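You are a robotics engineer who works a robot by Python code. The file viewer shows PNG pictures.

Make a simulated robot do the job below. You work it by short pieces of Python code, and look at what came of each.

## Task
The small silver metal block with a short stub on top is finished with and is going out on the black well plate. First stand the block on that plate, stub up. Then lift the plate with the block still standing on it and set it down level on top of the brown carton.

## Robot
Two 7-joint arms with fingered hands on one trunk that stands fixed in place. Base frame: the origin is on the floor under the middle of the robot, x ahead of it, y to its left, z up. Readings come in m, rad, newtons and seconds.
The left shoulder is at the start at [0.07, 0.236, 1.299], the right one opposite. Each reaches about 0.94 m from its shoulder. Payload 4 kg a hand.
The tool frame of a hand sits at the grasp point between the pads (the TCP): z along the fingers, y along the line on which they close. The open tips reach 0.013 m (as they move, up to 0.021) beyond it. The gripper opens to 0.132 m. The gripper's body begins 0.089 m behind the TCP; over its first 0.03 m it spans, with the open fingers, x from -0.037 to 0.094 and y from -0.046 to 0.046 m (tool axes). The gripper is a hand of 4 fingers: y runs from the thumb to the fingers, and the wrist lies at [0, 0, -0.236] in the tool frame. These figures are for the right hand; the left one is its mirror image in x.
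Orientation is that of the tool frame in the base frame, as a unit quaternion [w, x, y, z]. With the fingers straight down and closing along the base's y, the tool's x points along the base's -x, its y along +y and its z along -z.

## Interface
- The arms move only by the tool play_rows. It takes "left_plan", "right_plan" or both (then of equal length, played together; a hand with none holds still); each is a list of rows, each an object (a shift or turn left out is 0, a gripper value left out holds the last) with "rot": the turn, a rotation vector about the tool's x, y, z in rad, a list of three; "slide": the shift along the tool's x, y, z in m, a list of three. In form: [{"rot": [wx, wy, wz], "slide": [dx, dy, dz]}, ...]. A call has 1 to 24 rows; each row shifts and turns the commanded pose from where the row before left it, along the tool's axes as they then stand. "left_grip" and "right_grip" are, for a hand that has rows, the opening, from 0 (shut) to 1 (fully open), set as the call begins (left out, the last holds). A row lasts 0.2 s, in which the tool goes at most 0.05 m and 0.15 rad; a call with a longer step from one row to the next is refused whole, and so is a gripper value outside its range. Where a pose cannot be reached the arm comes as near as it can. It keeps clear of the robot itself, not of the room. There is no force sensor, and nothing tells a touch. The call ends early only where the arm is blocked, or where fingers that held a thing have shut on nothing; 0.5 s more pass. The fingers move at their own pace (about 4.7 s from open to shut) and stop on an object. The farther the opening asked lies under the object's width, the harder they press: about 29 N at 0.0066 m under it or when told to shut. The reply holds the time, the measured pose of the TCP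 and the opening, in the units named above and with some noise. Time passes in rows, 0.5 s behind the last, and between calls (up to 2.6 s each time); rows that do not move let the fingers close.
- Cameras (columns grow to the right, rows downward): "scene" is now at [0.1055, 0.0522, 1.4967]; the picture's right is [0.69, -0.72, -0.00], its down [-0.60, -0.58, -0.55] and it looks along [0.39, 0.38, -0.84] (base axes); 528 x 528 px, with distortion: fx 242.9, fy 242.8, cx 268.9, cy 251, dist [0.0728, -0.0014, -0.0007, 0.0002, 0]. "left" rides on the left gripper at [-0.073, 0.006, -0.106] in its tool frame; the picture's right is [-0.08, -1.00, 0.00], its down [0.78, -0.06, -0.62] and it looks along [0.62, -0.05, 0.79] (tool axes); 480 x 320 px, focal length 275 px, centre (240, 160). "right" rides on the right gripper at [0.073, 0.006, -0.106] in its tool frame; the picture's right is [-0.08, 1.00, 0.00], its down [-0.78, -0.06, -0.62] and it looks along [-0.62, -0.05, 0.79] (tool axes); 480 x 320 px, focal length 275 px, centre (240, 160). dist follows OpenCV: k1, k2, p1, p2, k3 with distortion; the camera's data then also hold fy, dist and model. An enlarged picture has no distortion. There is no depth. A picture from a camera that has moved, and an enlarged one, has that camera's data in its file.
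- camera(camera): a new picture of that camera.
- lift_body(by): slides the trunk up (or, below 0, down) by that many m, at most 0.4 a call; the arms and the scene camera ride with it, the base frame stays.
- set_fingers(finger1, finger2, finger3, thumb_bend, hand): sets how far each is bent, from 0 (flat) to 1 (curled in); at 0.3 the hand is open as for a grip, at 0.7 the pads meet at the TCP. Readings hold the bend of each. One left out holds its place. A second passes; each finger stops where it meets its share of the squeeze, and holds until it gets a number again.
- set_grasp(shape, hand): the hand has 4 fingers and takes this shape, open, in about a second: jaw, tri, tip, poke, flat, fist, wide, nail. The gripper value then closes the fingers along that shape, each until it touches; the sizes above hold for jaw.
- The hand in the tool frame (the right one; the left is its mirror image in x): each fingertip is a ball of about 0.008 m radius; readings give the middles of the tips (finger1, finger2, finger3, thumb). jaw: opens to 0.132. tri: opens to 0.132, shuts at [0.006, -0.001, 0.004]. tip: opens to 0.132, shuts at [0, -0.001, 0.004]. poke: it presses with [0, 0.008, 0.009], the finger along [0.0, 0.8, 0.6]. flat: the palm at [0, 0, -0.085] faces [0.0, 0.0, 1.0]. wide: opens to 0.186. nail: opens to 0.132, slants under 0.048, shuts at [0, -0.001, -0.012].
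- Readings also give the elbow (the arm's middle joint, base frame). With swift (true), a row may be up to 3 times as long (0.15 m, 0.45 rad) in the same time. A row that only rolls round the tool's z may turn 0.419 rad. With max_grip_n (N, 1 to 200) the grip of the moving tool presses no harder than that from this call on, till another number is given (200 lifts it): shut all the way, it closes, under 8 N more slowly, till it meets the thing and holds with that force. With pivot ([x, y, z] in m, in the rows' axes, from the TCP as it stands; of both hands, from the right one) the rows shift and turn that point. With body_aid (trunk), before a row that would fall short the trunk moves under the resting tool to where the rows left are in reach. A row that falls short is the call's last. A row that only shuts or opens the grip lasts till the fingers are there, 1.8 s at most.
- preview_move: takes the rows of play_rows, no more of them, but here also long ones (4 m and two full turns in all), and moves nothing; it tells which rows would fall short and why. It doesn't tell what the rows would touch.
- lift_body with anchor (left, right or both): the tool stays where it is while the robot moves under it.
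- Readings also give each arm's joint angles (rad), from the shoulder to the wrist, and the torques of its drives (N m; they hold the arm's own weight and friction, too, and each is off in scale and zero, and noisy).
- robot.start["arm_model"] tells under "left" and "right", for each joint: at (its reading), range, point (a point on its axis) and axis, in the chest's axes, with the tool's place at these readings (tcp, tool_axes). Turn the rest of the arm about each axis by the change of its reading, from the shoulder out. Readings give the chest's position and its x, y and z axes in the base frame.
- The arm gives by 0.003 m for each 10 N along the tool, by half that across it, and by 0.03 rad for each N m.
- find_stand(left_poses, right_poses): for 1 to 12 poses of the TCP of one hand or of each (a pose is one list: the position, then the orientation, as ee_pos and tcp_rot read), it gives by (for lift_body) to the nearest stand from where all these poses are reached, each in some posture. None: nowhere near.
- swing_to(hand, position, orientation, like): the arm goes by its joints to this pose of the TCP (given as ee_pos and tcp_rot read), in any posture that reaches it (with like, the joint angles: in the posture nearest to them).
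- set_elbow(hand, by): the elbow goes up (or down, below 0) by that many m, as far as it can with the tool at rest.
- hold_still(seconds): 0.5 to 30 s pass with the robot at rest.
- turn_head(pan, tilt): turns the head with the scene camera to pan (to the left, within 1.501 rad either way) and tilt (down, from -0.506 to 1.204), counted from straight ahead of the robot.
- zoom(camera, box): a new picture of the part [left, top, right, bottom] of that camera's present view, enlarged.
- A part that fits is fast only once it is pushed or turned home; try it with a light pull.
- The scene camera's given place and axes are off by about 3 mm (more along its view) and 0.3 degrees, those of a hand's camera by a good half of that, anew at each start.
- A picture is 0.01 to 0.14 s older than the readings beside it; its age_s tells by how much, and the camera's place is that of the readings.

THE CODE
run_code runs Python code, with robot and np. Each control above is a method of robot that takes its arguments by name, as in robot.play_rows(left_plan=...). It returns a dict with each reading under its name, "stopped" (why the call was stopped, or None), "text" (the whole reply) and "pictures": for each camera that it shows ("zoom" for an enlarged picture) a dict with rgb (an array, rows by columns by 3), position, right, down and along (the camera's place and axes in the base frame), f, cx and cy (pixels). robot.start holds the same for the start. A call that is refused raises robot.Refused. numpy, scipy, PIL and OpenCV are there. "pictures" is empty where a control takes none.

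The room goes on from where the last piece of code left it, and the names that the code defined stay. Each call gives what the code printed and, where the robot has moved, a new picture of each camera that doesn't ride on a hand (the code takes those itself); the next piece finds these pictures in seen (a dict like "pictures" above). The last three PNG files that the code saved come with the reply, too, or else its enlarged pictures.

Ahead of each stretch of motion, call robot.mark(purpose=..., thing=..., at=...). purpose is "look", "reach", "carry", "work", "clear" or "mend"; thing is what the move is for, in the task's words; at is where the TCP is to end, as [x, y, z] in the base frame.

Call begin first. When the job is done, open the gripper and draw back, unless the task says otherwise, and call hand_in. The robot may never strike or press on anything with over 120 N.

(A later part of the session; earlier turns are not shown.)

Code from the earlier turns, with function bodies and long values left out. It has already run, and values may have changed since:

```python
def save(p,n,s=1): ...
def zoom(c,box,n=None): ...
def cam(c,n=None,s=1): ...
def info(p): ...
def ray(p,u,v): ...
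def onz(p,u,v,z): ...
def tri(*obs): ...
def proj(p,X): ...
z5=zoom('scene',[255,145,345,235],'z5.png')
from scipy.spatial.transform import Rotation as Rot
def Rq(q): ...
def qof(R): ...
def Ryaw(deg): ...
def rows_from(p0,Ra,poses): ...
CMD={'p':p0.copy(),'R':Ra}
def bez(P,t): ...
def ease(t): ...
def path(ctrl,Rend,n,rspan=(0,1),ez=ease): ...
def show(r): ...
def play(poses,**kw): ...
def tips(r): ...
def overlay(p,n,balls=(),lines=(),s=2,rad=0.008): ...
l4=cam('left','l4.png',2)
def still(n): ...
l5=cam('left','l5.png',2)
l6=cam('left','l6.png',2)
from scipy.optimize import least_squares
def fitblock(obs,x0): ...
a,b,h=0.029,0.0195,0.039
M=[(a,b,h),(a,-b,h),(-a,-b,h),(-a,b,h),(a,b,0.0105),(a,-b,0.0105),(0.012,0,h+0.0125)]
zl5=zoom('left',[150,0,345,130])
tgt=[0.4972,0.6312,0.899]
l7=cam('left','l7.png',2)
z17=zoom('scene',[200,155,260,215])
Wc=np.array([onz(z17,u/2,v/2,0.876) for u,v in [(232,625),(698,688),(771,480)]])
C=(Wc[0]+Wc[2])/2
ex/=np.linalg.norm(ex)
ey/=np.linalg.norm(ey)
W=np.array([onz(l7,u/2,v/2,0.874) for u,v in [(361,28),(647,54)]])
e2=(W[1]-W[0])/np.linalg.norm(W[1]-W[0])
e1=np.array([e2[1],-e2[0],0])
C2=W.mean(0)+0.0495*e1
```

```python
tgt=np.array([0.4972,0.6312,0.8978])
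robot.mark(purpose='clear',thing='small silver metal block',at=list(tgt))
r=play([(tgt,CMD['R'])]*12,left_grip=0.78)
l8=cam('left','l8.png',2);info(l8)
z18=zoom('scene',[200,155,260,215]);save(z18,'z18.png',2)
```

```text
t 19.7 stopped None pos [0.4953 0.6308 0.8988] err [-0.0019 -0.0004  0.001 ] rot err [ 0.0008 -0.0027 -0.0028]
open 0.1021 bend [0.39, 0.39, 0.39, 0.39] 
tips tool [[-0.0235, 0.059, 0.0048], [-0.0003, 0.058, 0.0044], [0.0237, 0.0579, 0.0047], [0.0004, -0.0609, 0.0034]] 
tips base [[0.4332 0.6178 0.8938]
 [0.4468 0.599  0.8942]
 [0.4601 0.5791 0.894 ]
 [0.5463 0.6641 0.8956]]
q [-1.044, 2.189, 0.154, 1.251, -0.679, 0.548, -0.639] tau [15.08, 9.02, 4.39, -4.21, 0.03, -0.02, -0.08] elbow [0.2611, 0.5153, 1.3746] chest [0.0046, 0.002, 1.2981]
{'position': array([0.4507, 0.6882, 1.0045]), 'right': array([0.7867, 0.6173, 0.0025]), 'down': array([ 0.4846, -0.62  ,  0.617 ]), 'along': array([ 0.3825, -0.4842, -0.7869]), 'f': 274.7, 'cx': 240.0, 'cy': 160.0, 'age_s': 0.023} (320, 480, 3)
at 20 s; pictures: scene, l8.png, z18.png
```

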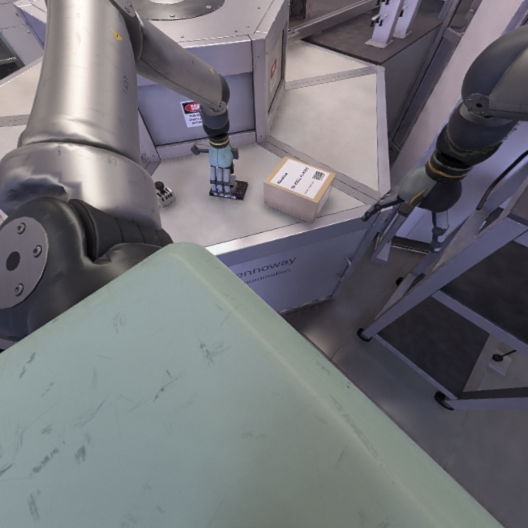

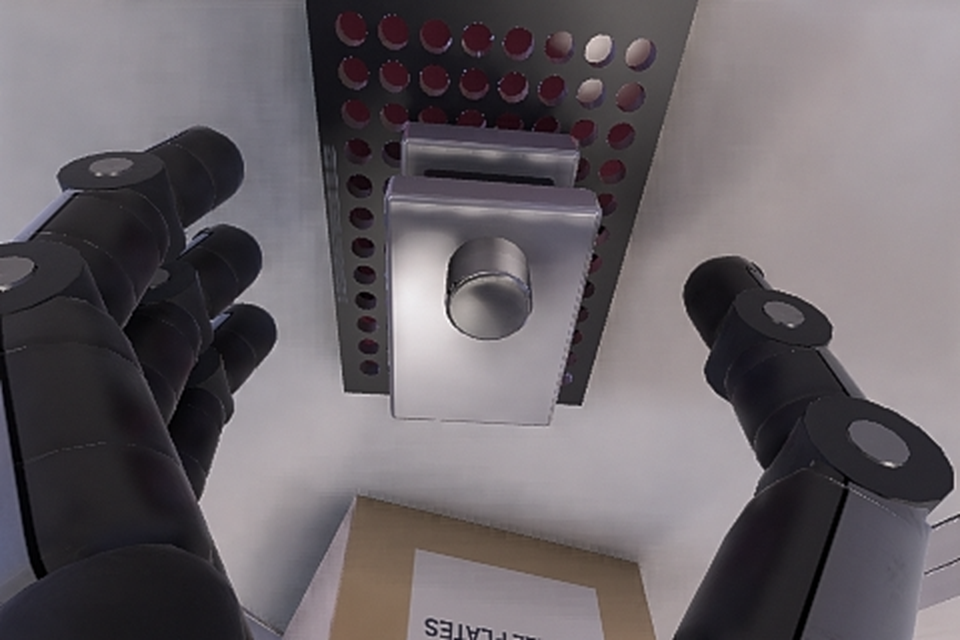

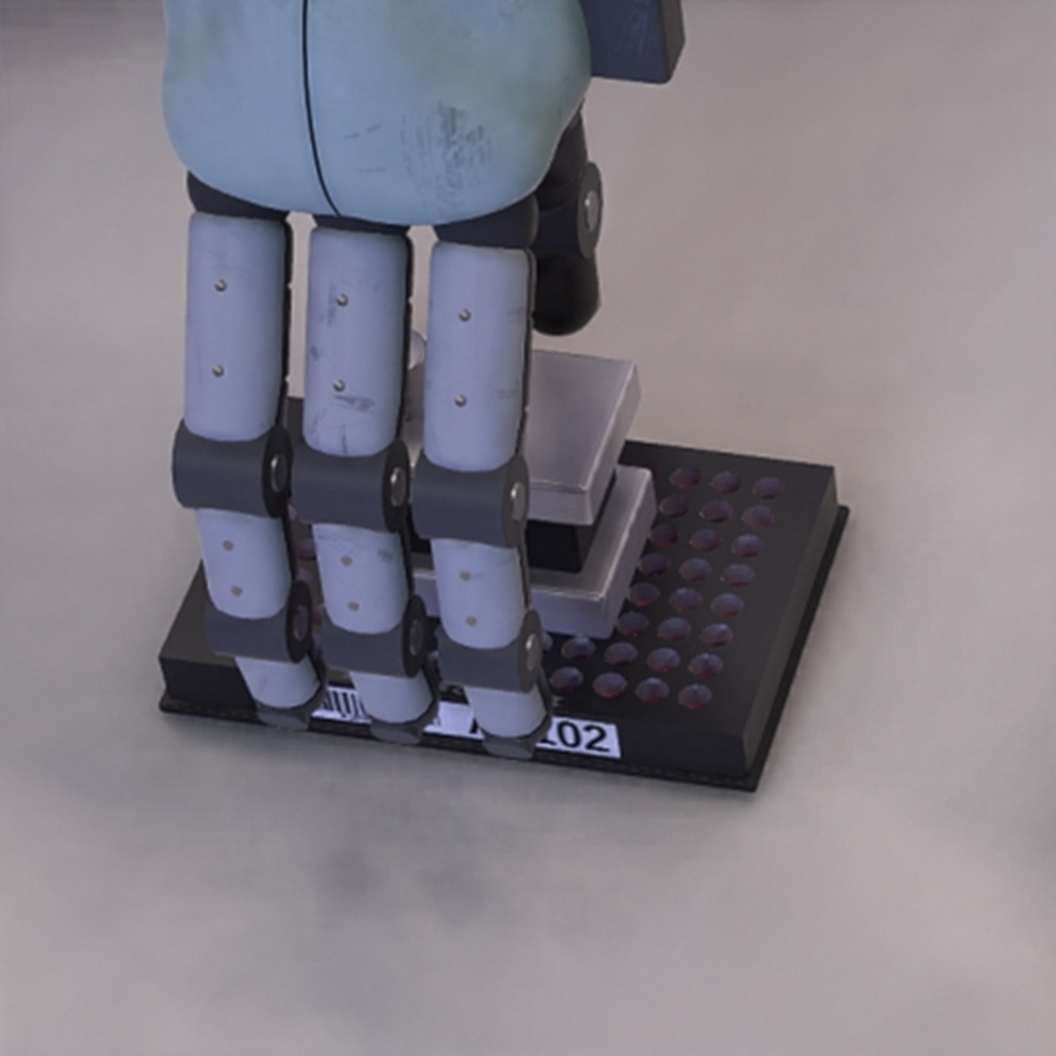

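```python
print(fitblock([(l8,m,np.array(u)/2) for m,u in zip(M,[(386,194),(601,211),(551,425),(392,417),(402,139),(579,153),(489,305)])],[0.498,0.63,0.874,123.3]))
W=np.array([onz(l8,u/2,v/2,0.874) for u,v in [(351,29),(640,53),(370,368)]]);print(np.linalg.norm(W[0]-W[1]),np.linalg.norm(W[0]-W[2]),(W[1]+W[2])/2)
e2=(W[1]-W[0])/np.linalg.norm(W[1]-W[0]);e1=np.array([e2[1],-e2[0],0]);C2=W[:2].mean(0)+0.0495*e1;print(C2,np.degrees(np.arctan2(e2[1],e2[0])),np.degrees(np.arctan2(*(W[0]-W[2])[1::-1])))
tgt=np.array([C2[0],C2[1],0.8738])+0.0005*e2+np.array([0.001,0.0007,0]);print(tgt)
assert np.linalg.norm(tgt[:2]-[0.498,0.629])<0.004
robot.mark(purpose='reach',thing='black well plate',at=[float(a) for a in tgt])
r=play(path([tgt],Ryaw(123.5),5),left_grip=0.73)
l9=cam('left','l9.png',2);info(l9)
z19=zoom('scene',[200,155,260,215]);save(z19,'z19.png',2)
```

```text
(array([ 0.4973,  0.6295,  0.8737, -0.0339, -0.02  ,  0.0027]), np.float64(4.115052230283965))
0.0626723491140101 0.09889656304719976 [0.4971 0.6291 0.874 ]
[0.4974 0.6293 0.874 ] 33.78170193761768 123.4128203685286
[0.4988 0.6302 0.8738]
t 21.2 stopped None pos [0.4979 0.6279 0.8756] err [-0.0009 -0.0023  0.0018] rot err [ 0.0008 -0.0027  0.0007]
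open 0.0948 bend [0.41, 0.41, 0.41, 0.41] 
tips tool [[-0.0235, 0.0563, 0.0051], [-0.001, 0.0563, 0.0038], [0.023, 0.0564, 0.0049], [-0.0008, -0.0585, 0.0032]] 
tips base [[0.438  0.6164 0.8703]
 [0.4504 0.5976 0.8716]
 [0.4636 0.5776 0.8706]
 [0.5462 0.6609 0.8726]]
q [-1.133, 2.197, 0.187, 1.216, -0.63, 0.543, -0.614] tau [16.43, 7.24, 3.84, -4.9, 0.01, -0.03, -0.05] elbow [0.2748, 0.5127, 1.3579] chest [0.0046, 0.002, 1.2981]
{'position': array([0.4536, 0.6869, 0.9818]), 'right': array([0.7879, 0.6158, 0.0008]), 'down': array([ 0.4841, -0.6202,  0.6172]), 'along': array([ 0.3806, -0.4859, -0.7868]), 'f': 274.7, 'cx': 240.0, 'cy': 160.0, 'age_s': 0.045} (320, 480, 3)
at 21 s; pictures: scene, l9.png, z19.png
```

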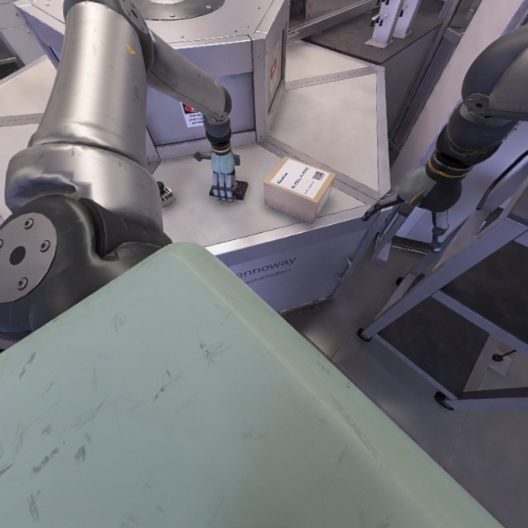

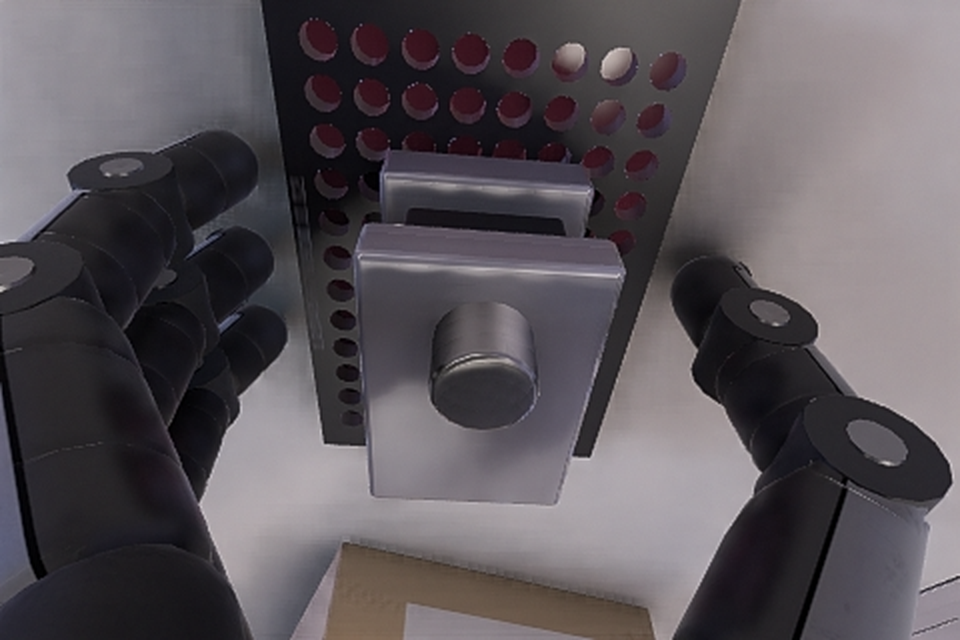

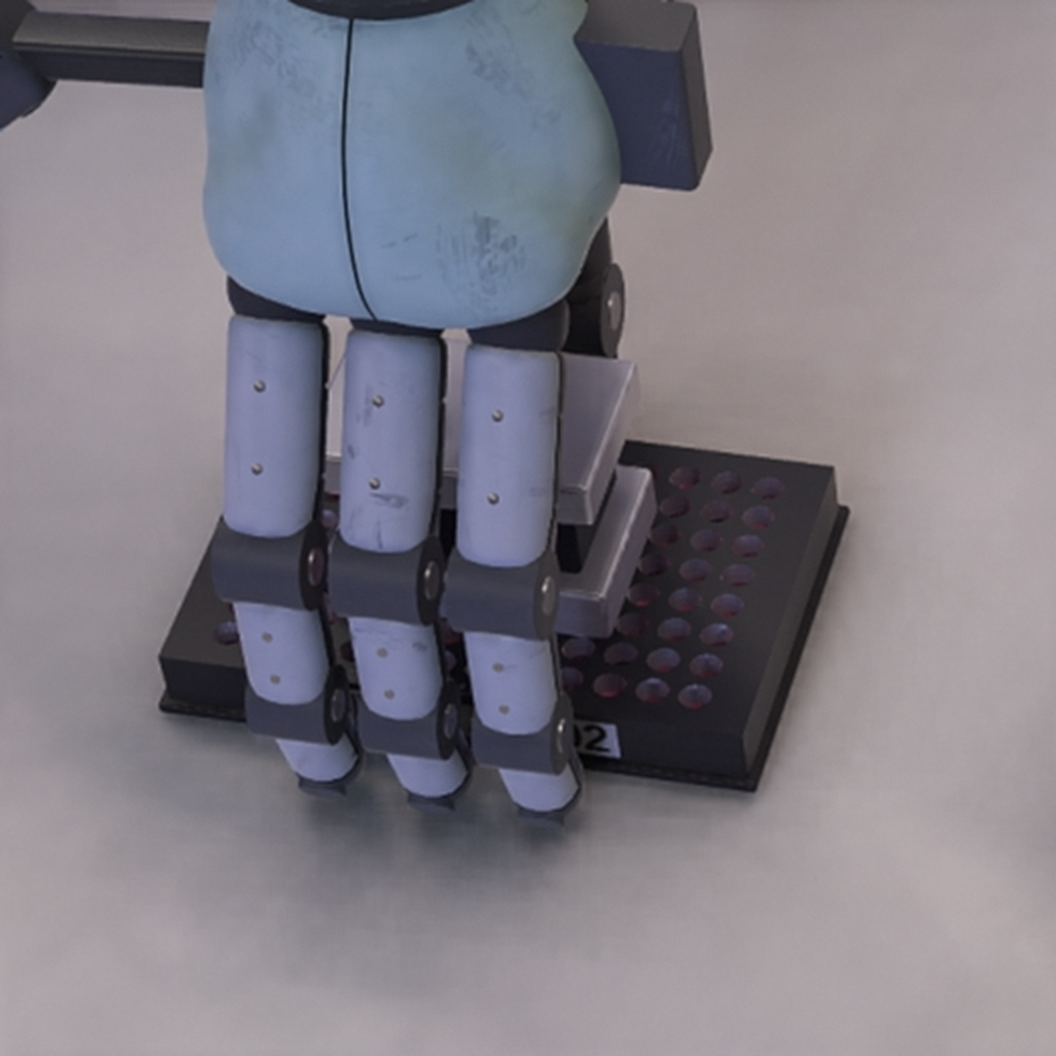

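```python
W=np.array([onz(l9,u/2,v/2,0.874) for u,v in [(318,39),(668,70),(351,418)]]);print(np.linalg.norm(W[0]-W[1]),np.linalg.norm(W[0]-W[2]),(W[1]+W[2])/2)
tgt=np.array([0.4985,0.6308,0.8708])
robot.mark(purpose='reach',thing='black well plate',at=[float(a) for a in tgt])
r=play(path([tgt],Ryaw(123.5),2))
z19b=zoom('scene',[210,175,250,215],'z19b.png')
r=play(still(1),left_grip=0.0,max_grip_n=20)
l10=cam('left','l10.png',2);info(l10)
z20=zoom('scene',[200,155,260,215]);save(z20,'z20.png',2)
```

```text
0.0635967476411779 0.10001386948396977 [0.4978 0.6282 0.874 ]
t 21.7 stopped None pos [0.4973 0.6287 0.8747] err [-0.0012 -0.0021  0.0039] rot err [-0.0009 -0.0018  0.0007]
open 0.0951 bend [0.41, 0.41, 0.41, 0.41] 
tips tool [[-0.0235, 0.0563, 0.0051], [-0.001, 0.0563, 0.0038], [0.023, 0.0564, 0.0049], [-0.0008, -0.0585, 0.0032]] 
tips base [[0.4374 0.6172 0.8695]
 [0.4498 0.5984 0.8708]
 [0.463  0.5784 0.8698]
 [0.5456 0.6617 0.8716]]
q [-1.14, 2.197, 0.188, 1.21, -0.625, 0.548, -0.616] tau [13.8, 7.05, 3.3, -3.47, -0.11, -0.16, -0.13] elbow [0.2724, 0.5112, 1.3569] chest [0.005, 0.0038, 1.2986]
t 23.5 stopped None pos [0.4963 0.6304 0.8736] err [-0.0022 -0.0004  0.0028] rot err [-0.0026  0.0037  0.0007]
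open 0.0754 bend [0.47, 0.47, 0.47, 0.47] 
tips tool [[-0.023, 0.045, 0.0048], [-0.0004, 0.0447, 0.0044], [0.0227, 0.0458, 0.0046], [-0.0005, -0.0477, 0.0042]] 
tips base [[0.4461 0.6247 0.869 ]
 [0.4588 0.606  0.8694]
 [0.4707 0.5862 0.8692]
 [0.5358 0.6572 0.8692]]
q [-1.143, 2.201, 0.187, 1.203, -0.628, 0.557, -0.618] tau [14.0, 7.07, 3.51, -4.41, 0.36, -0.32, 0.04] elbow [0.2734, 0.5138, 1.3561] chest [0.0046, 0.0035, 1.2985]
{'position': array([0.4526, 0.688 , 0.9796]), 'right': array([ 0.7866,  0.6174, -0.006 ]), 'down': array([ 0.4893, -0.6174,  0.616 ]), 'along': array([ 0.3766, -0.4875, -0.7877]), 'f': 274.7, 'cx': 240.0, 'cy': 160.0, 'age_s': 0.037} (320, 480, 3)
at 24 s; pictures: scene, z19b.png, l10.png, z20.png
```

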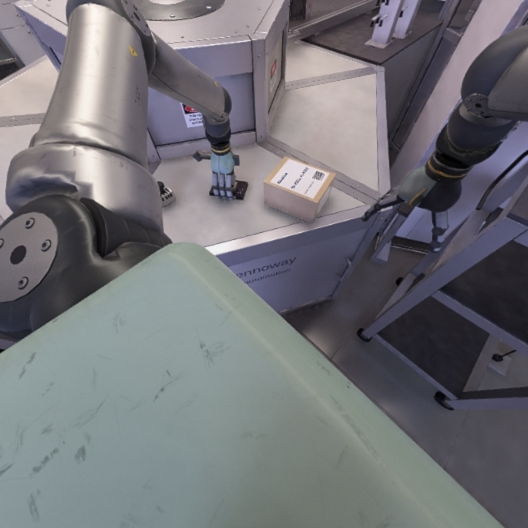

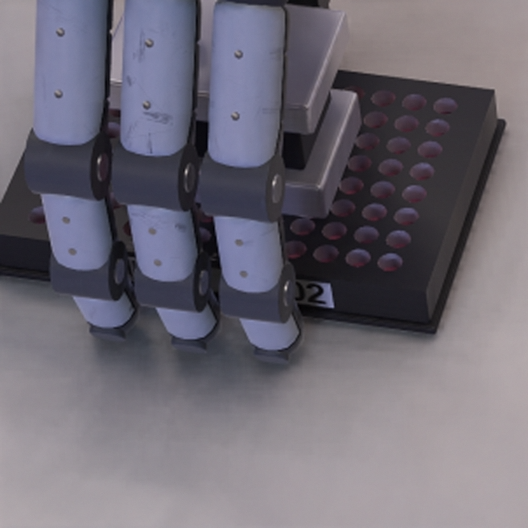

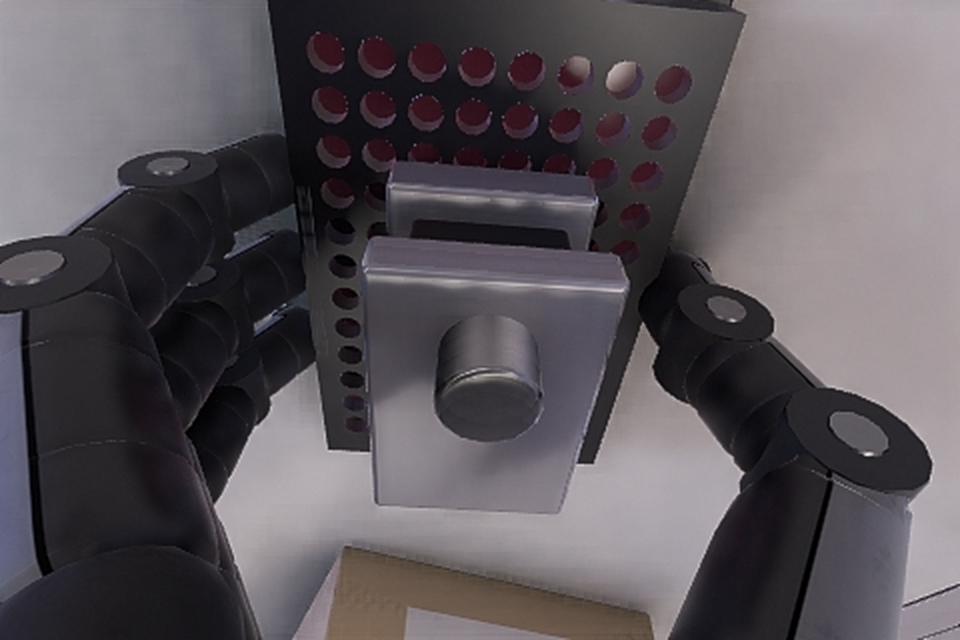

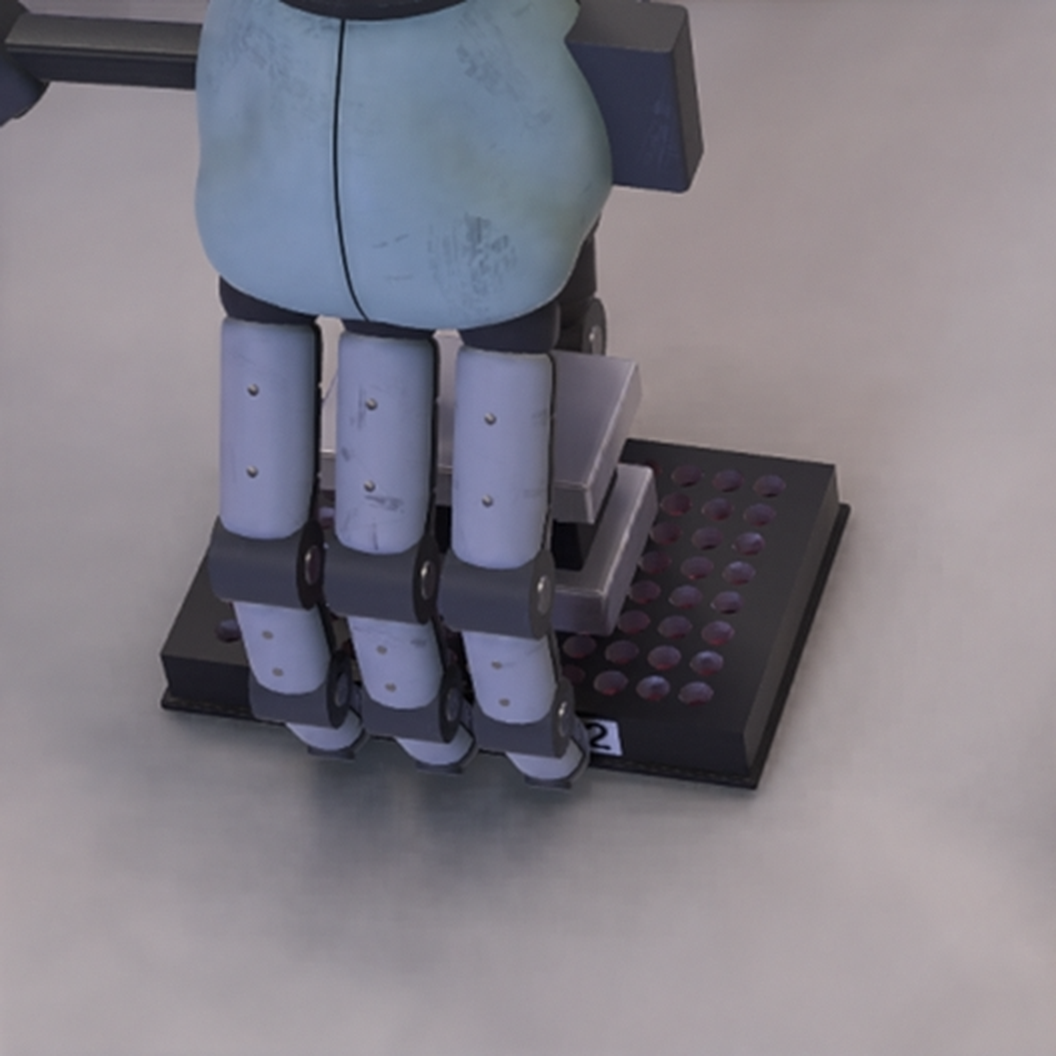

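```python
robot.mark(purpose='carry',thing='black well plate with the block on it',at=[0.633,0.415,0.974])
r=play(path([[0.4985,0.6305,0.915]],Ryaw(123.5),7))
l11=cam('left','l11.png',2);info(l11)
z21=zoom('scene',[195,145,261,211]);save(z21,'z21.png',2)
```

```text
t 25.2 stopped None pos [0.4971 0.631  0.9162] err [-0.0014  0.0005  0.0012] rot err [-0.0009 -0.0018  0.0024]
open 0.0747 bend [0.48, 0.48, 0.48, 0.47] 
tips tool [[-0.023, 0.045, 0.0048], [-0.0004, 0.0447, 0.0044], [0.0226, 0.0451, 0.0058], [-0.0005, -0.0477, 0.0042]] 
tips base [[0.4469 0.6252 0.9113]
 [0.4597 0.6066 0.9118]
 [0.4721 0.5872 0.9104]
 [0.5365 0.6578 0.912 ]]
q [-0.988, 2.194, 0.127, 1.271, -0.702, 0.56, -0.646] tau [16.78, 10.43, 4.14, -4.74, -0.02, 0.11, -0.01] elbow [0.2566, 0.5151, 1.3843] chest [0.0053, 0.0043, 1.2985]
{'position': array([0.4524, 0.6881, 1.0222]), 'right': array([0.7873, 0.6165, 0.0026]), 'down': array([ 0.4838, -0.6204,  0.6173]), 'along': array([ 0.3823, -0.4847, -0.7867]), 'f': 274.7, 'cx': 240.0, 'cy': 160.0, 'age_s': 0.026} (320, 480, 3)
at 25 s; pictures: scene, l11.png, z21.png
```

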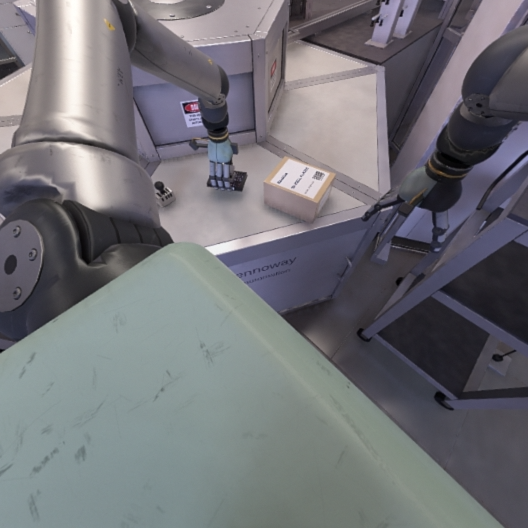

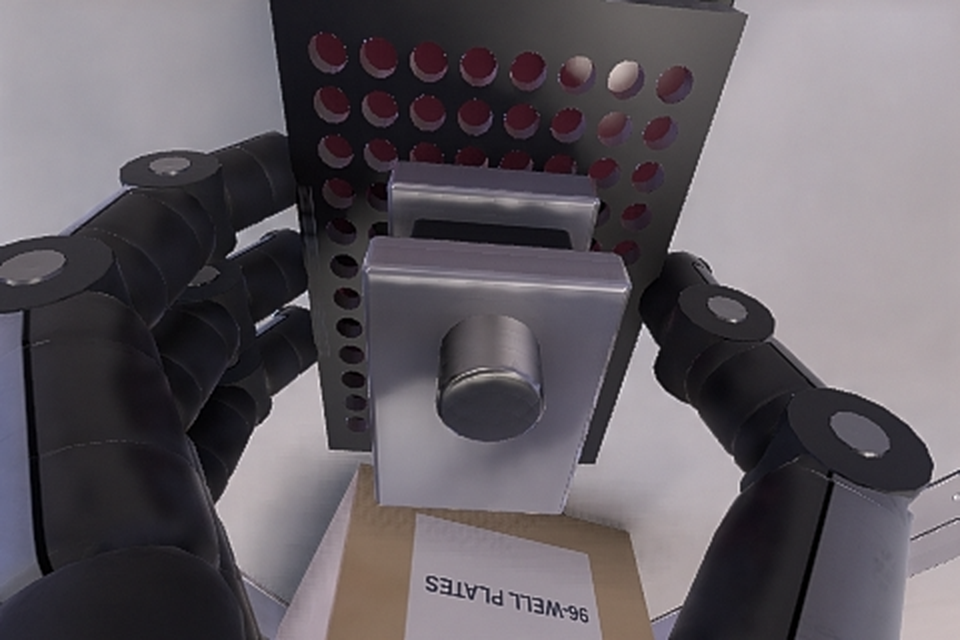

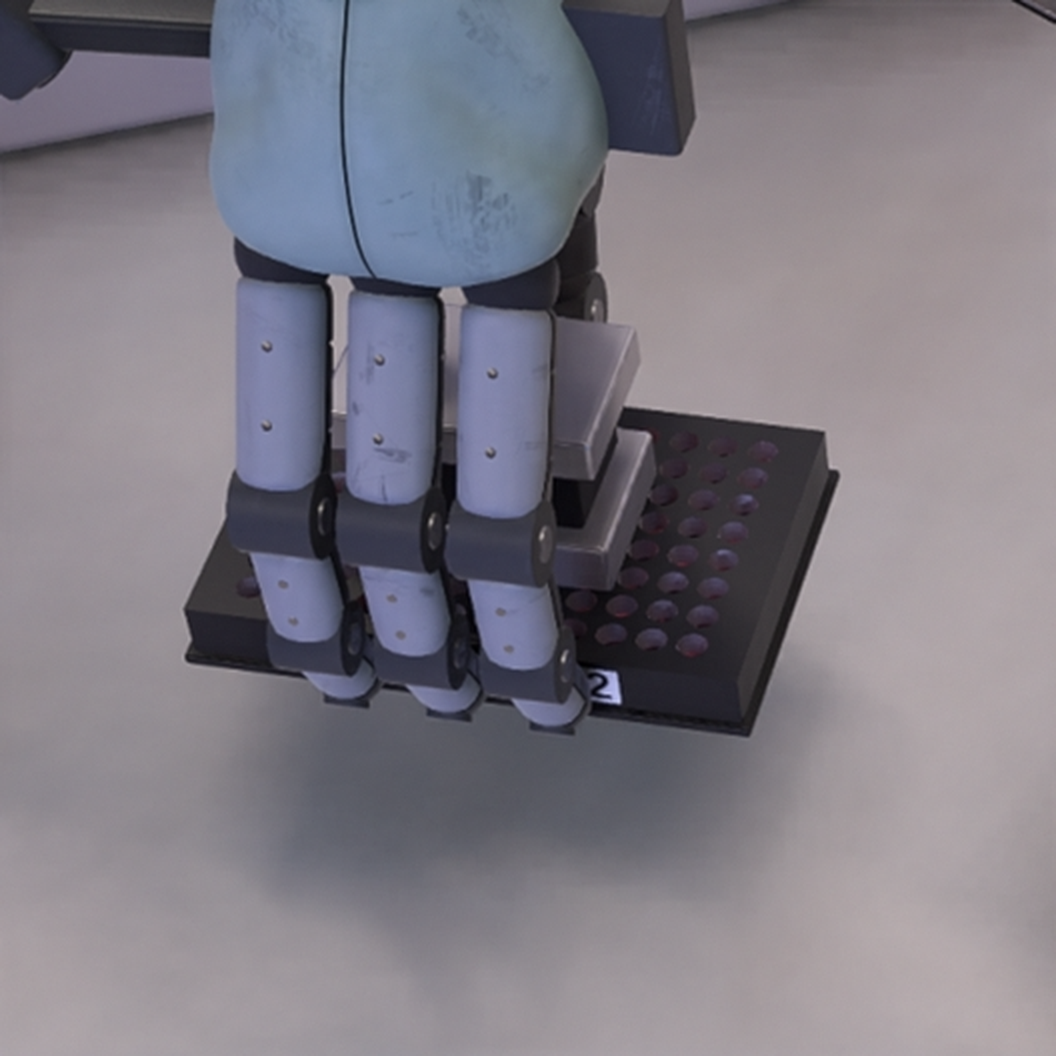

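```python
z22=zoom('scene',[255,145,345,235],'z22.png')
tgt=[0.633,0.416,0.998]
poses=path([[0.4985,0.6305,1.05],[0.515,0.605,1.035],[0.625,0.428,1.04],tgt],Ryaw(104.4),20,rspan=(0.2,1.0))
A=np.array([0.5387,0.4842]);n=np.array([-0.245,0.97])
for p,R in poses:
    cs=p+R.apply([[sx*0.064,sy*0.043,0.014] for sx in(-1,1) for sy in(-1,1)])
    print(p,'gap to carton side %.3f'%((cs[:,:2]-A)@n).min(),'over top %.3f'%(cs[:,2].min()-0.96))
print(robot.preview_move(left_plan=rows_from(CMD['p'],CMD['R'],poses))['text'])
```

```text
[0.4985 0.6305 0.9175] gap to carton side 0.077 over top -0.057
[0.4985 0.6304 0.9246] gap to carton side 0.077 over top -0.049
[0.4987 0.6302 0.9358] gap to carton side 0.077 over top -0.038
[0.4992 0.6295 0.9505] gap to carton side 0.076 over top -0.023
[0.5004 0.6275 0.9682] gap to carton side 0.074 over top -0.006
[0.5035 0.6227 0.9878] gap to carton side 0.069 over top 0.014
[0.5099 0.6124 1.0066] gap to carton side 0.057 over top 0.033
[0.5204 0.5957 1.02  ] gap to carton side 0.039 over top 0.046
[0.5331 0.5754 1.0272] gap to carton side 0.017 over top 0.053
[0.5466 0.5539 1.0305] gap to carton side -0.006 over top 0.056
[0.5601 0.5323 1.0313] gap to carton side -0.030 over top 0.057
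[0.5734 0.511  1.0305] gap to carton side -0.053 over top 0.057
[0.5861 0.4907 1.0286] gap to carton side -0.075 over top 0.055
[0.5979 0.4718 1.0256] gap to carton side -0.095 over top 0.052
[0.6085 0.4548 1.0218] gap to carton side -0.113 over top 0.048
[0.6177 0.4402 1.0172] gap to carton side -0.128 over top 0.043
[0.625  0.4286 1.0117] gap to carton side -0.141 over top 0.038
[0.63   0.4207 1.0057] gap to carton side -0.149 over top 0.032
[0.6324 0.4168 1.0003] gap to carton side -0.153 over top 0.026
[0.633 0.416 0.998] gap to carton side -0.153 over top 0.024
every row is in reach
left fingertips at the last pose, as now bent (base frame): [[0.582, 0.426, 0.993], [0.588, 0.404, 0.993], [0.593, 0.382, 0.993], [0.678, 0.427, 0.994]]
at 25 s; pictures: scene, z22.png
```

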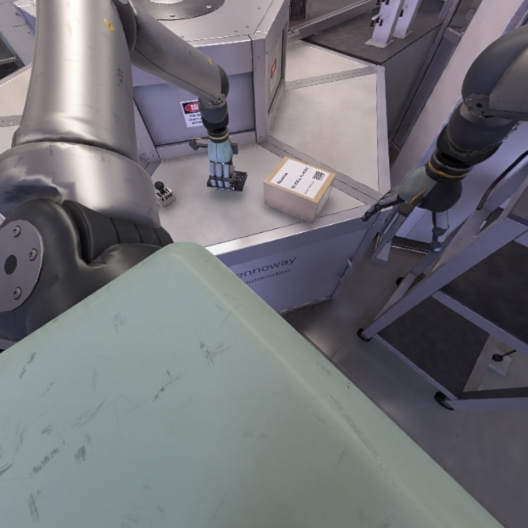

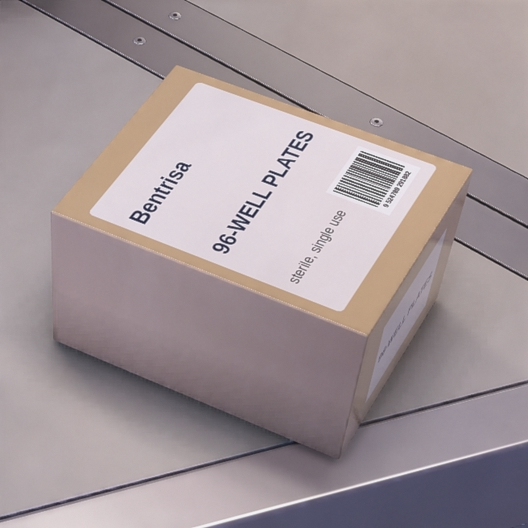

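```python
robot.mark(purpose='carry',thing='black well plate with the block on it',at=[0.633,0.416,0.974])
r=play(poses)
l12=cam('left','l12.png',2);info(l12)
z23=zoom('scene',[255,135,345,225]);save(z23,'z23.png',2)
```

```text
t 29.4 stopped None pos [0.6305 0.4147 0.999 ] err [-0.0025 -0.0013  0.001 ] rot err [ 0.0025  0.0032 -0.0047]
open 0.0747 bend [0.48, 0.48, 0.48, 0.47] 
tips tool [[-0.023, 0.045, 0.0048], [-0.0004, 0.0447, 0.0044], [0.0226, 0.0451, 0.0058], [-0.0005, -0.0477, 0.0042]] 
tips base [[0.5812 0.426  0.9944]
 [0.587  0.4042 0.9947]
 [0.5923 0.3818 0.9932]
 [0.6766 0.4268 0.9947]]
q [-1.077, 2.55, 0.531, 1.244, -0.969, 0.606, -0.698] tau [22.6, 4.41, 5.84, -5.21, 0.13, 0.11, -0.04] elbow [0.3445, 0.4169, 1.4161] chest [0.0051, 0.0017, 1.2985]
{'position': array([0.6086, 0.4831, 1.1038]), 'right': array([ 0.9482,  0.3177, -0.0016]), 'down': array([ 0.2521, -0.749 ,  0.6128]), 'along': array([ 0.1935, -0.5814, -0.7903]), 'f': 274.7, 'cx': 240.0, 'cy': 160.0, 'age_s': 0.025} (320, 480, 3)
at 29 s; pictures: scene, l12.png, z23.png
```

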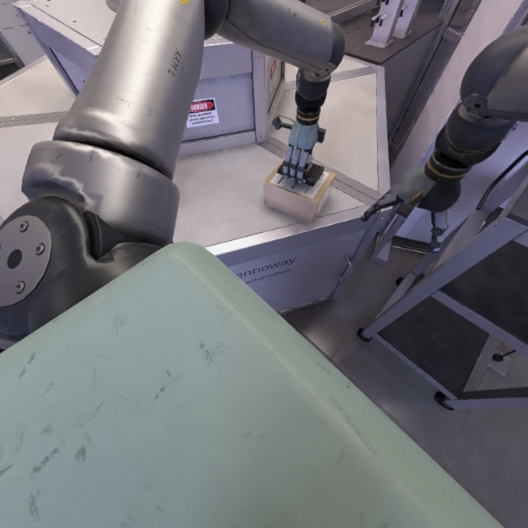

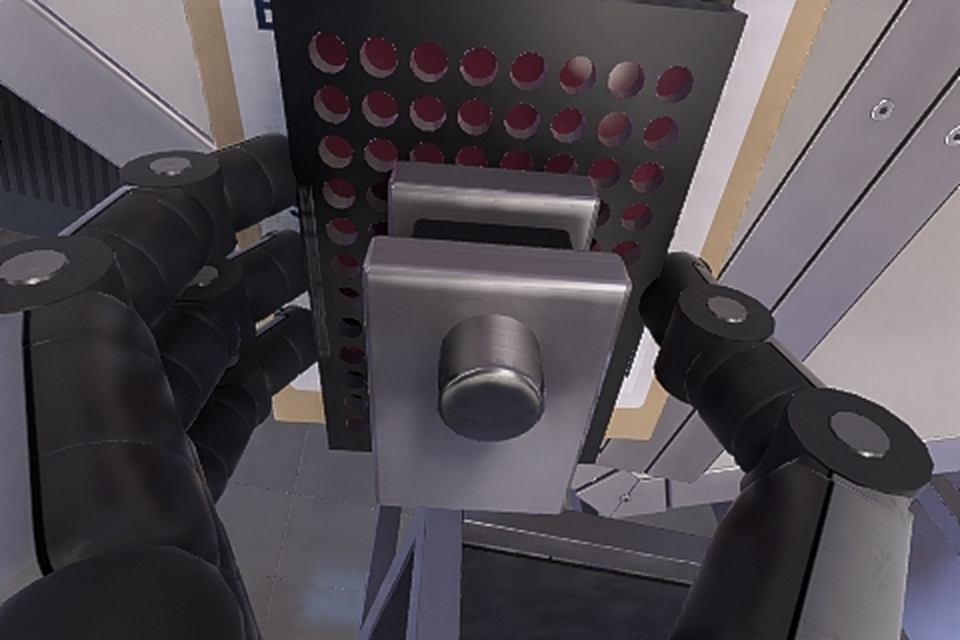

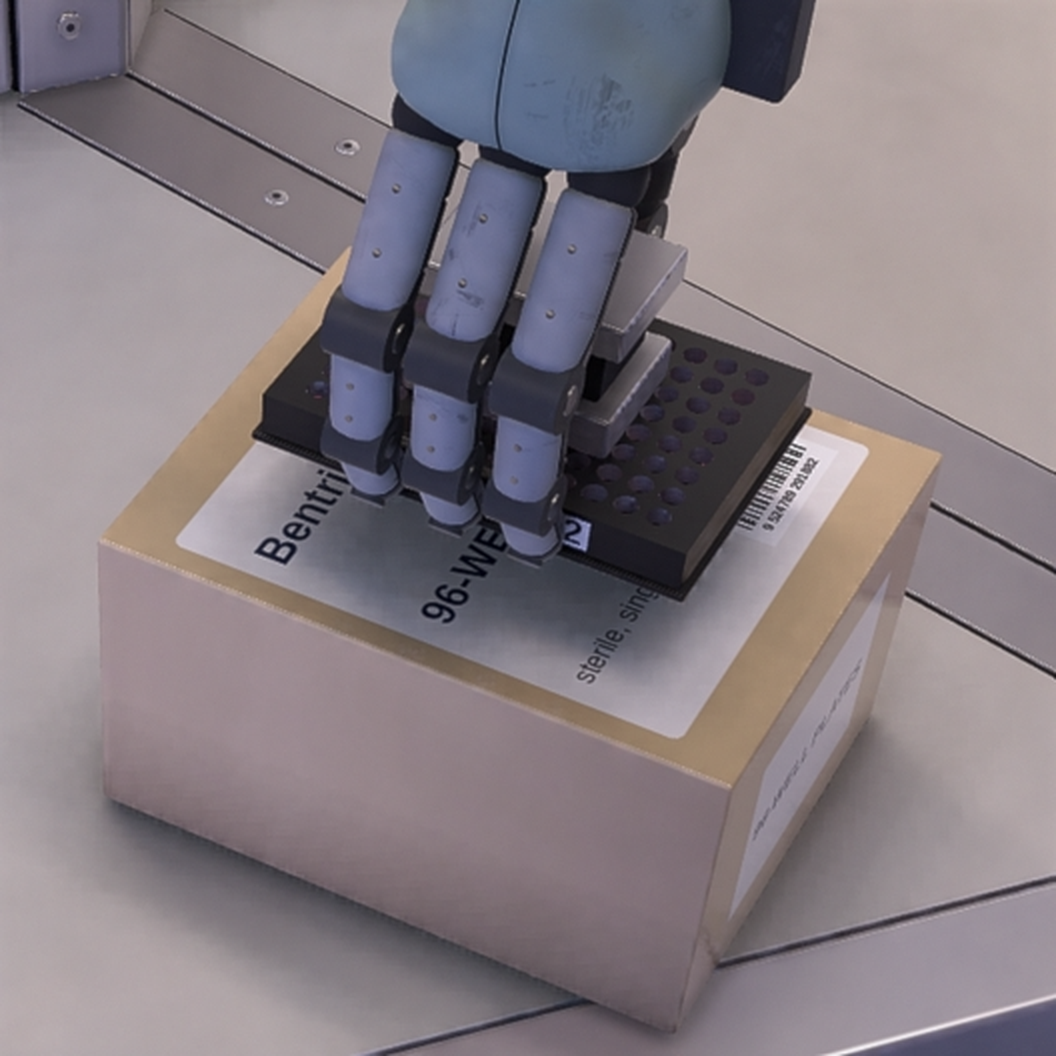

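```python
print('carton corners',tri((l12,650/2,439/2),(z23,941/2,456/2)),tri((l12,270/2,420/2),(z23,731/2,787/2)))
print('plate corners',tri((l12,595/2,463/2),(z23,811/2,374/2)),tri((l12,329/2,449/2),(z23,686/2,552/2)))
print('rivet',tri((l12,882/2,110/2),(z23,347/2,147/2)),tri((l12,882/2,110/2),(z23,276/2,197/2)))
for z in (0.955,0.96,0.965):
    E=np.array([onz(l12,u/2,v/2,z) for u,v in [(184,2),(214,145),(828,2),(650,439)]]);e=np.array([0.97,0.245,0]);print(z,E@e,(E[2:]@e).mean()-(E[:2]@e).mean(),E[3])
print('bottom width',np.linalg.norm(onz(l6,366/2,439/2,0.86)-onz(l6,626/2,505/2,0.86)))
```

```text
carton corners (array([0.7229, 0.3468, 0.9646]), [0.00018529478306889894, 0.0001852947830689508]) (array([0.5828, 0.3108, 0.964 ]), [0.0006470120087344518, 0.0006470120087344695])
plate corners (array([0.6817, 0.3696, 1.0028]), [0.0001373468058715978, 0.00013734680587154763]) (array([0.6065, 0.3509, 1.0018]), [0.0010786366097595725, 0.0010786366097594942])
rivet (array([0.6352, 0.4837, 1.0493]), [0.012667140368557225, 0.012667140368557326]) (array([0.6211, 0.4861, 1.0502]), [0.023396654869778145, 0.02339665486977827])
0.955 [0.6401 0.6396 0.792  0.7917] 0.15202489493355975 [0.731  0.3372 0.955 ]
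0.96 [0.6424 0.6419 0.7892 0.7889] 0.14691653152853423 [0.7269 0.3421 0.96  ]
0.965 [0.6447 0.6443 0.7864 0.7861] 0.14180816812350872 [0.7228 0.347  0.965 ]
bottom width 0.14788888137061243
at 29 s; pictures: none, as the robot has not moved
```

```python
tgt=[0.6338,0.4165,0.9722]
robot.mark(purpose='carry',thing='black well plate with the block on it',at=tgt)
r=play(path([tgt],Ryaw(104.4),7))
l13=cam('left','l13.png',2);info(l13)
z24=zoom('scene',[262,145,332,215]);save(z24,'z24.png',2)
```

```text
t 31.0 stopped None pos [0.6331 0.4151 0.9733] err [-0.0007 -0.0014  0.0011] rot err [ 0.0012  0.0016 -0.0047]
open 0.0746 bend [0.48, 0.48, 0.48, 0.47] 
tips tool [[-0.023, 0.045, 0.0048], [-0.0004, 0.0447, 0.0044], [0.0226, 0.0451, 0.0058], [-0.0005, -0.0477, 0.0042]] 
tips base [[0.5838 0.4264 0.9686]
 [0.5896 0.4046 0.969 ]
 [0.5949 0.3822 0.9675]
 [0.6792 0.4272 0.969 ]]
q [-1.126, 2.552, 0.532, 1.23, -0.929, 0.585, -0.682] tau [21.35, 4.03, 4.92, -4.88, 0.09, 0.07, -0.12] elbow [0.3495, 0.4174, 1.3995] chest [0.005, 0.0017, 1.2985]
{'position': array([0.6094, 0.4845, 1.0805]), 'right': array([ 0.9474,  0.3203, -0.001 ]), 'down': array([ 0.2531, -0.7466,  0.6153]), 'along': array([ 0.1964, -0.5831, -0.7883]), 'f': 274.7, 'cx': 240.0, 'cy': 160.0, 'age_s': 0.031} (320, 480, 3)
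at 31 s; pictures: scene, l13.png, z24.png
```

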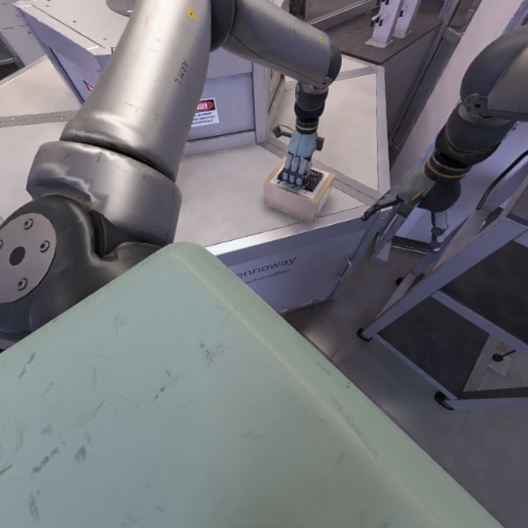

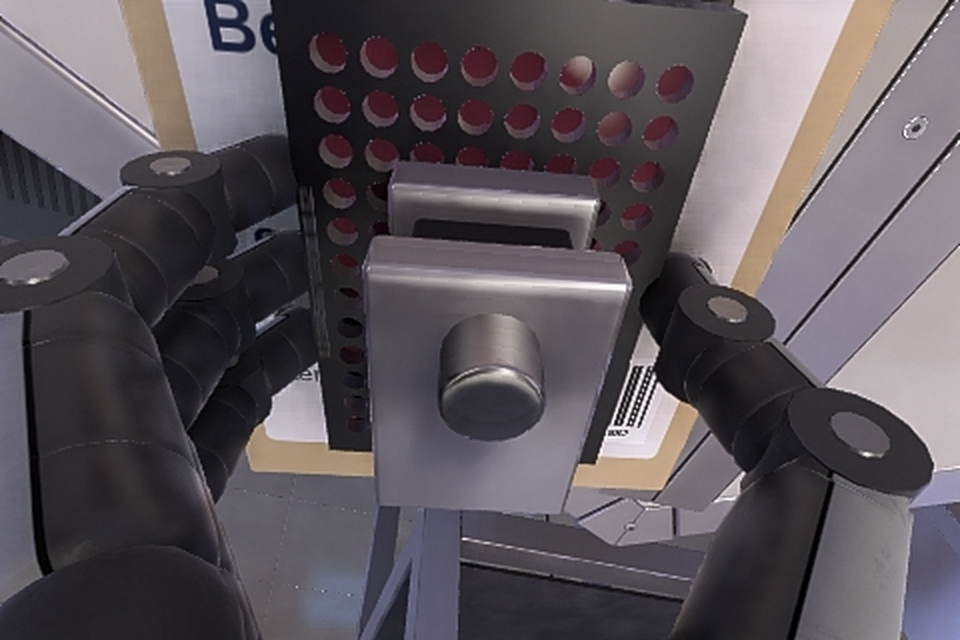

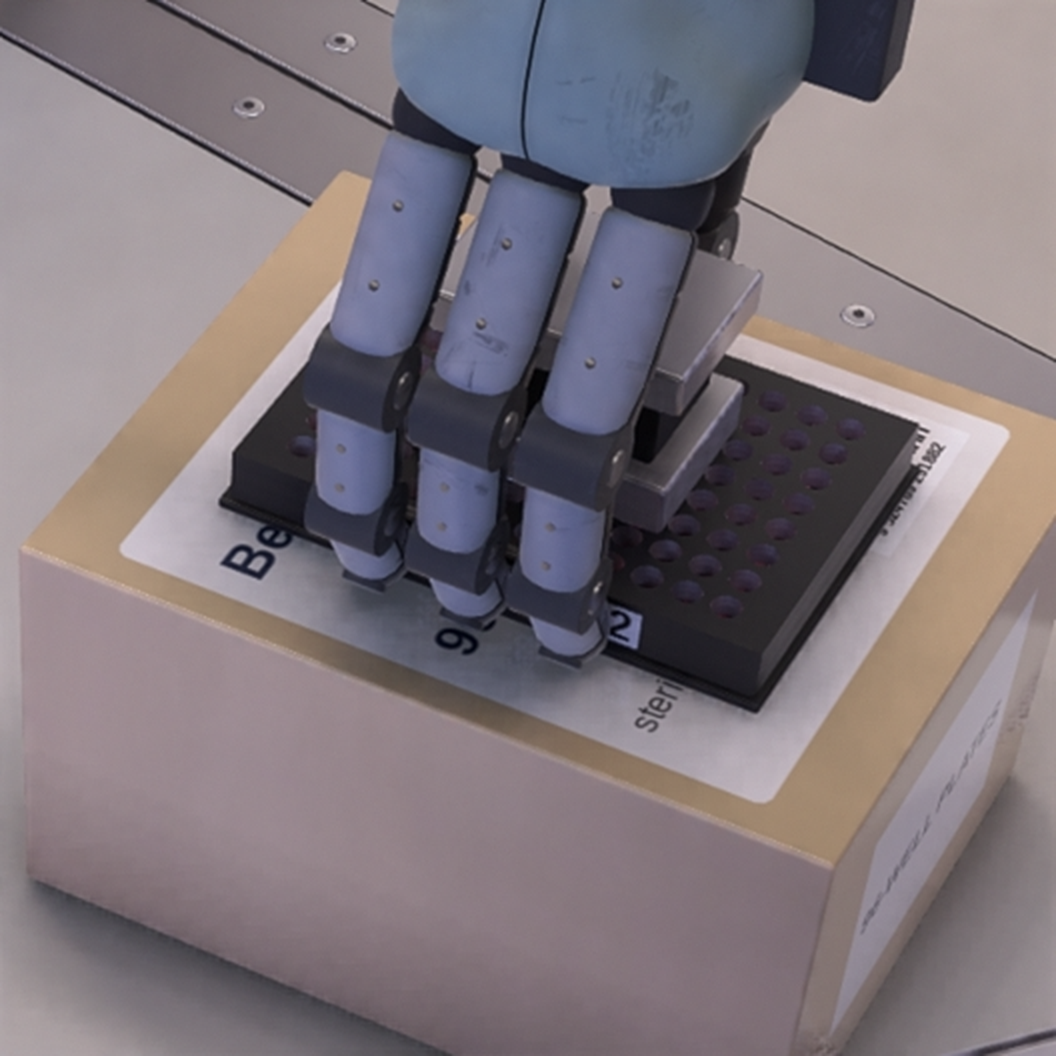

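```python
print('carton',tri((l13,250/2,471/2),(z24,833/2,868/2)),tri((l13,661/2,490/2),(z23,941/2,456/2)))
print('plate',tri((l13,329/2,449/2),(z24,762/2,651/2)),tri((l13,595/2,463/2),(z24,917/2,424/2)))
```

```text
carton (array([0.5838, 0.3106, 0.963 ]), [0.001191912164754018, 0.0011919121647541245]) (array([0.7232, 0.347 , 0.9643]), [0.0001367126611151751, 0.00013671266111528113])
plate (array([0.6079, 0.3508, 0.9781]), [0.0009725328320995583, 0.0009725328320995896]) (array([0.6834, 0.37  , 0.9789]), [0.0003439715379905796, 0.00034397153799060475])
at 31 s; pictures: none, as the robot has not moved
```

```python
tgt=[0.622,0.4165,1.11]
robot.mark(purpose='clear',thing='black well plate with the block on it',at=tgt)
r=play([(np.array([0.6338,0.4165,0.9716]),CMD['R'])]*4,left_grip=0.78)
assert r['left_opening']>0.092
poses=path([[0.6338,0.4165,1.05],[0.6338,0.4165,1.08],tgt],CMD['R'],9)
pv=robot.preview_move(left_plan=rows_from(CMD['p'],CMD['R'],poses))['text'];print(pv)
assert 'every row is in reach' in pv
r=play(poses)
l14=cam('left','l14.png',2)
z25=zoom('scene',[255,140,345,230]);save(z25,'z25.png',2)
```

```text
t 33.5 stopped None pos [0.6335 0.4142 0.9742] err [-0.0003 -0.0023  0.0026] rot err [ 0.0025  0.0032 -0.0047]
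open 0.0968 bend [0.42, 0.41, 0.41, 0.42] 
tips tool [[-0.0222, 0.0536, 0.0058], [-0.0012, 0.056, 0.0062], [0.0233, 0.0563, 0.0058], [0.0007, -0.0544, 0.0053]] 
tips base [[0.5761 0.4227 0.9686]
 [0.5789 0.4017 0.9681]
 [0.5846 0.3779 0.9685]
 [0.6864 0.4268 0.9688]]
q [-1.129, 2.555, 0.532, 1.223, -0.929, 0.59, -0.682] tau [18.36, 4.2, 4.26, -3.73, -0.14, 0.27, -0.05] elbow [0.3501, 0.4159, 1.403] chest [0.0046, 0.0013, 1.2985]
every row is in reach
left fingertips at the last pose, as now bent (base frame): [[0.56, 0.424, 1.104], [0.565, 0.401, 1.104], [0.571, 0.379, 1.104], [0.674, 0.429, 1.105]]
t 36.2 stopped None pos [0.6201 0.4154 1.1128] err [-0.0019 -0.0011  0.0028] rot err [ 0.0028  0.0004 -0.0047]
open 0.1028 bend [0.39, 0.39, 0.39, 0.39] 
tips tool [[-0.0225, 0.0598, 0.0055], [0.0004, 0.0606, 0.0052], [0.0231, 0.059, 0.0051], [0.0008, -0.0611, 0.0038]] 
tips base [[0.5566 0.4226 1.1073]
 [0.5614 0.4002 1.1076]
 [0.5685 0.3786 1.1076]
 [0.6795 0.4296 1.109 ]]
q [-0.899, 2.55, 0.586, 1.229, -1.227, 0.689, -0.84] tau [19.83, 6.29, 5.1, -4.73, 0.15, 0.03, -0.05] elbow [0.3213, 0.4158, 1.4633] chest [0.0063, 0.0018, 1.2982]
at 36 s; pictures: scene, l14.png, z25.png
```

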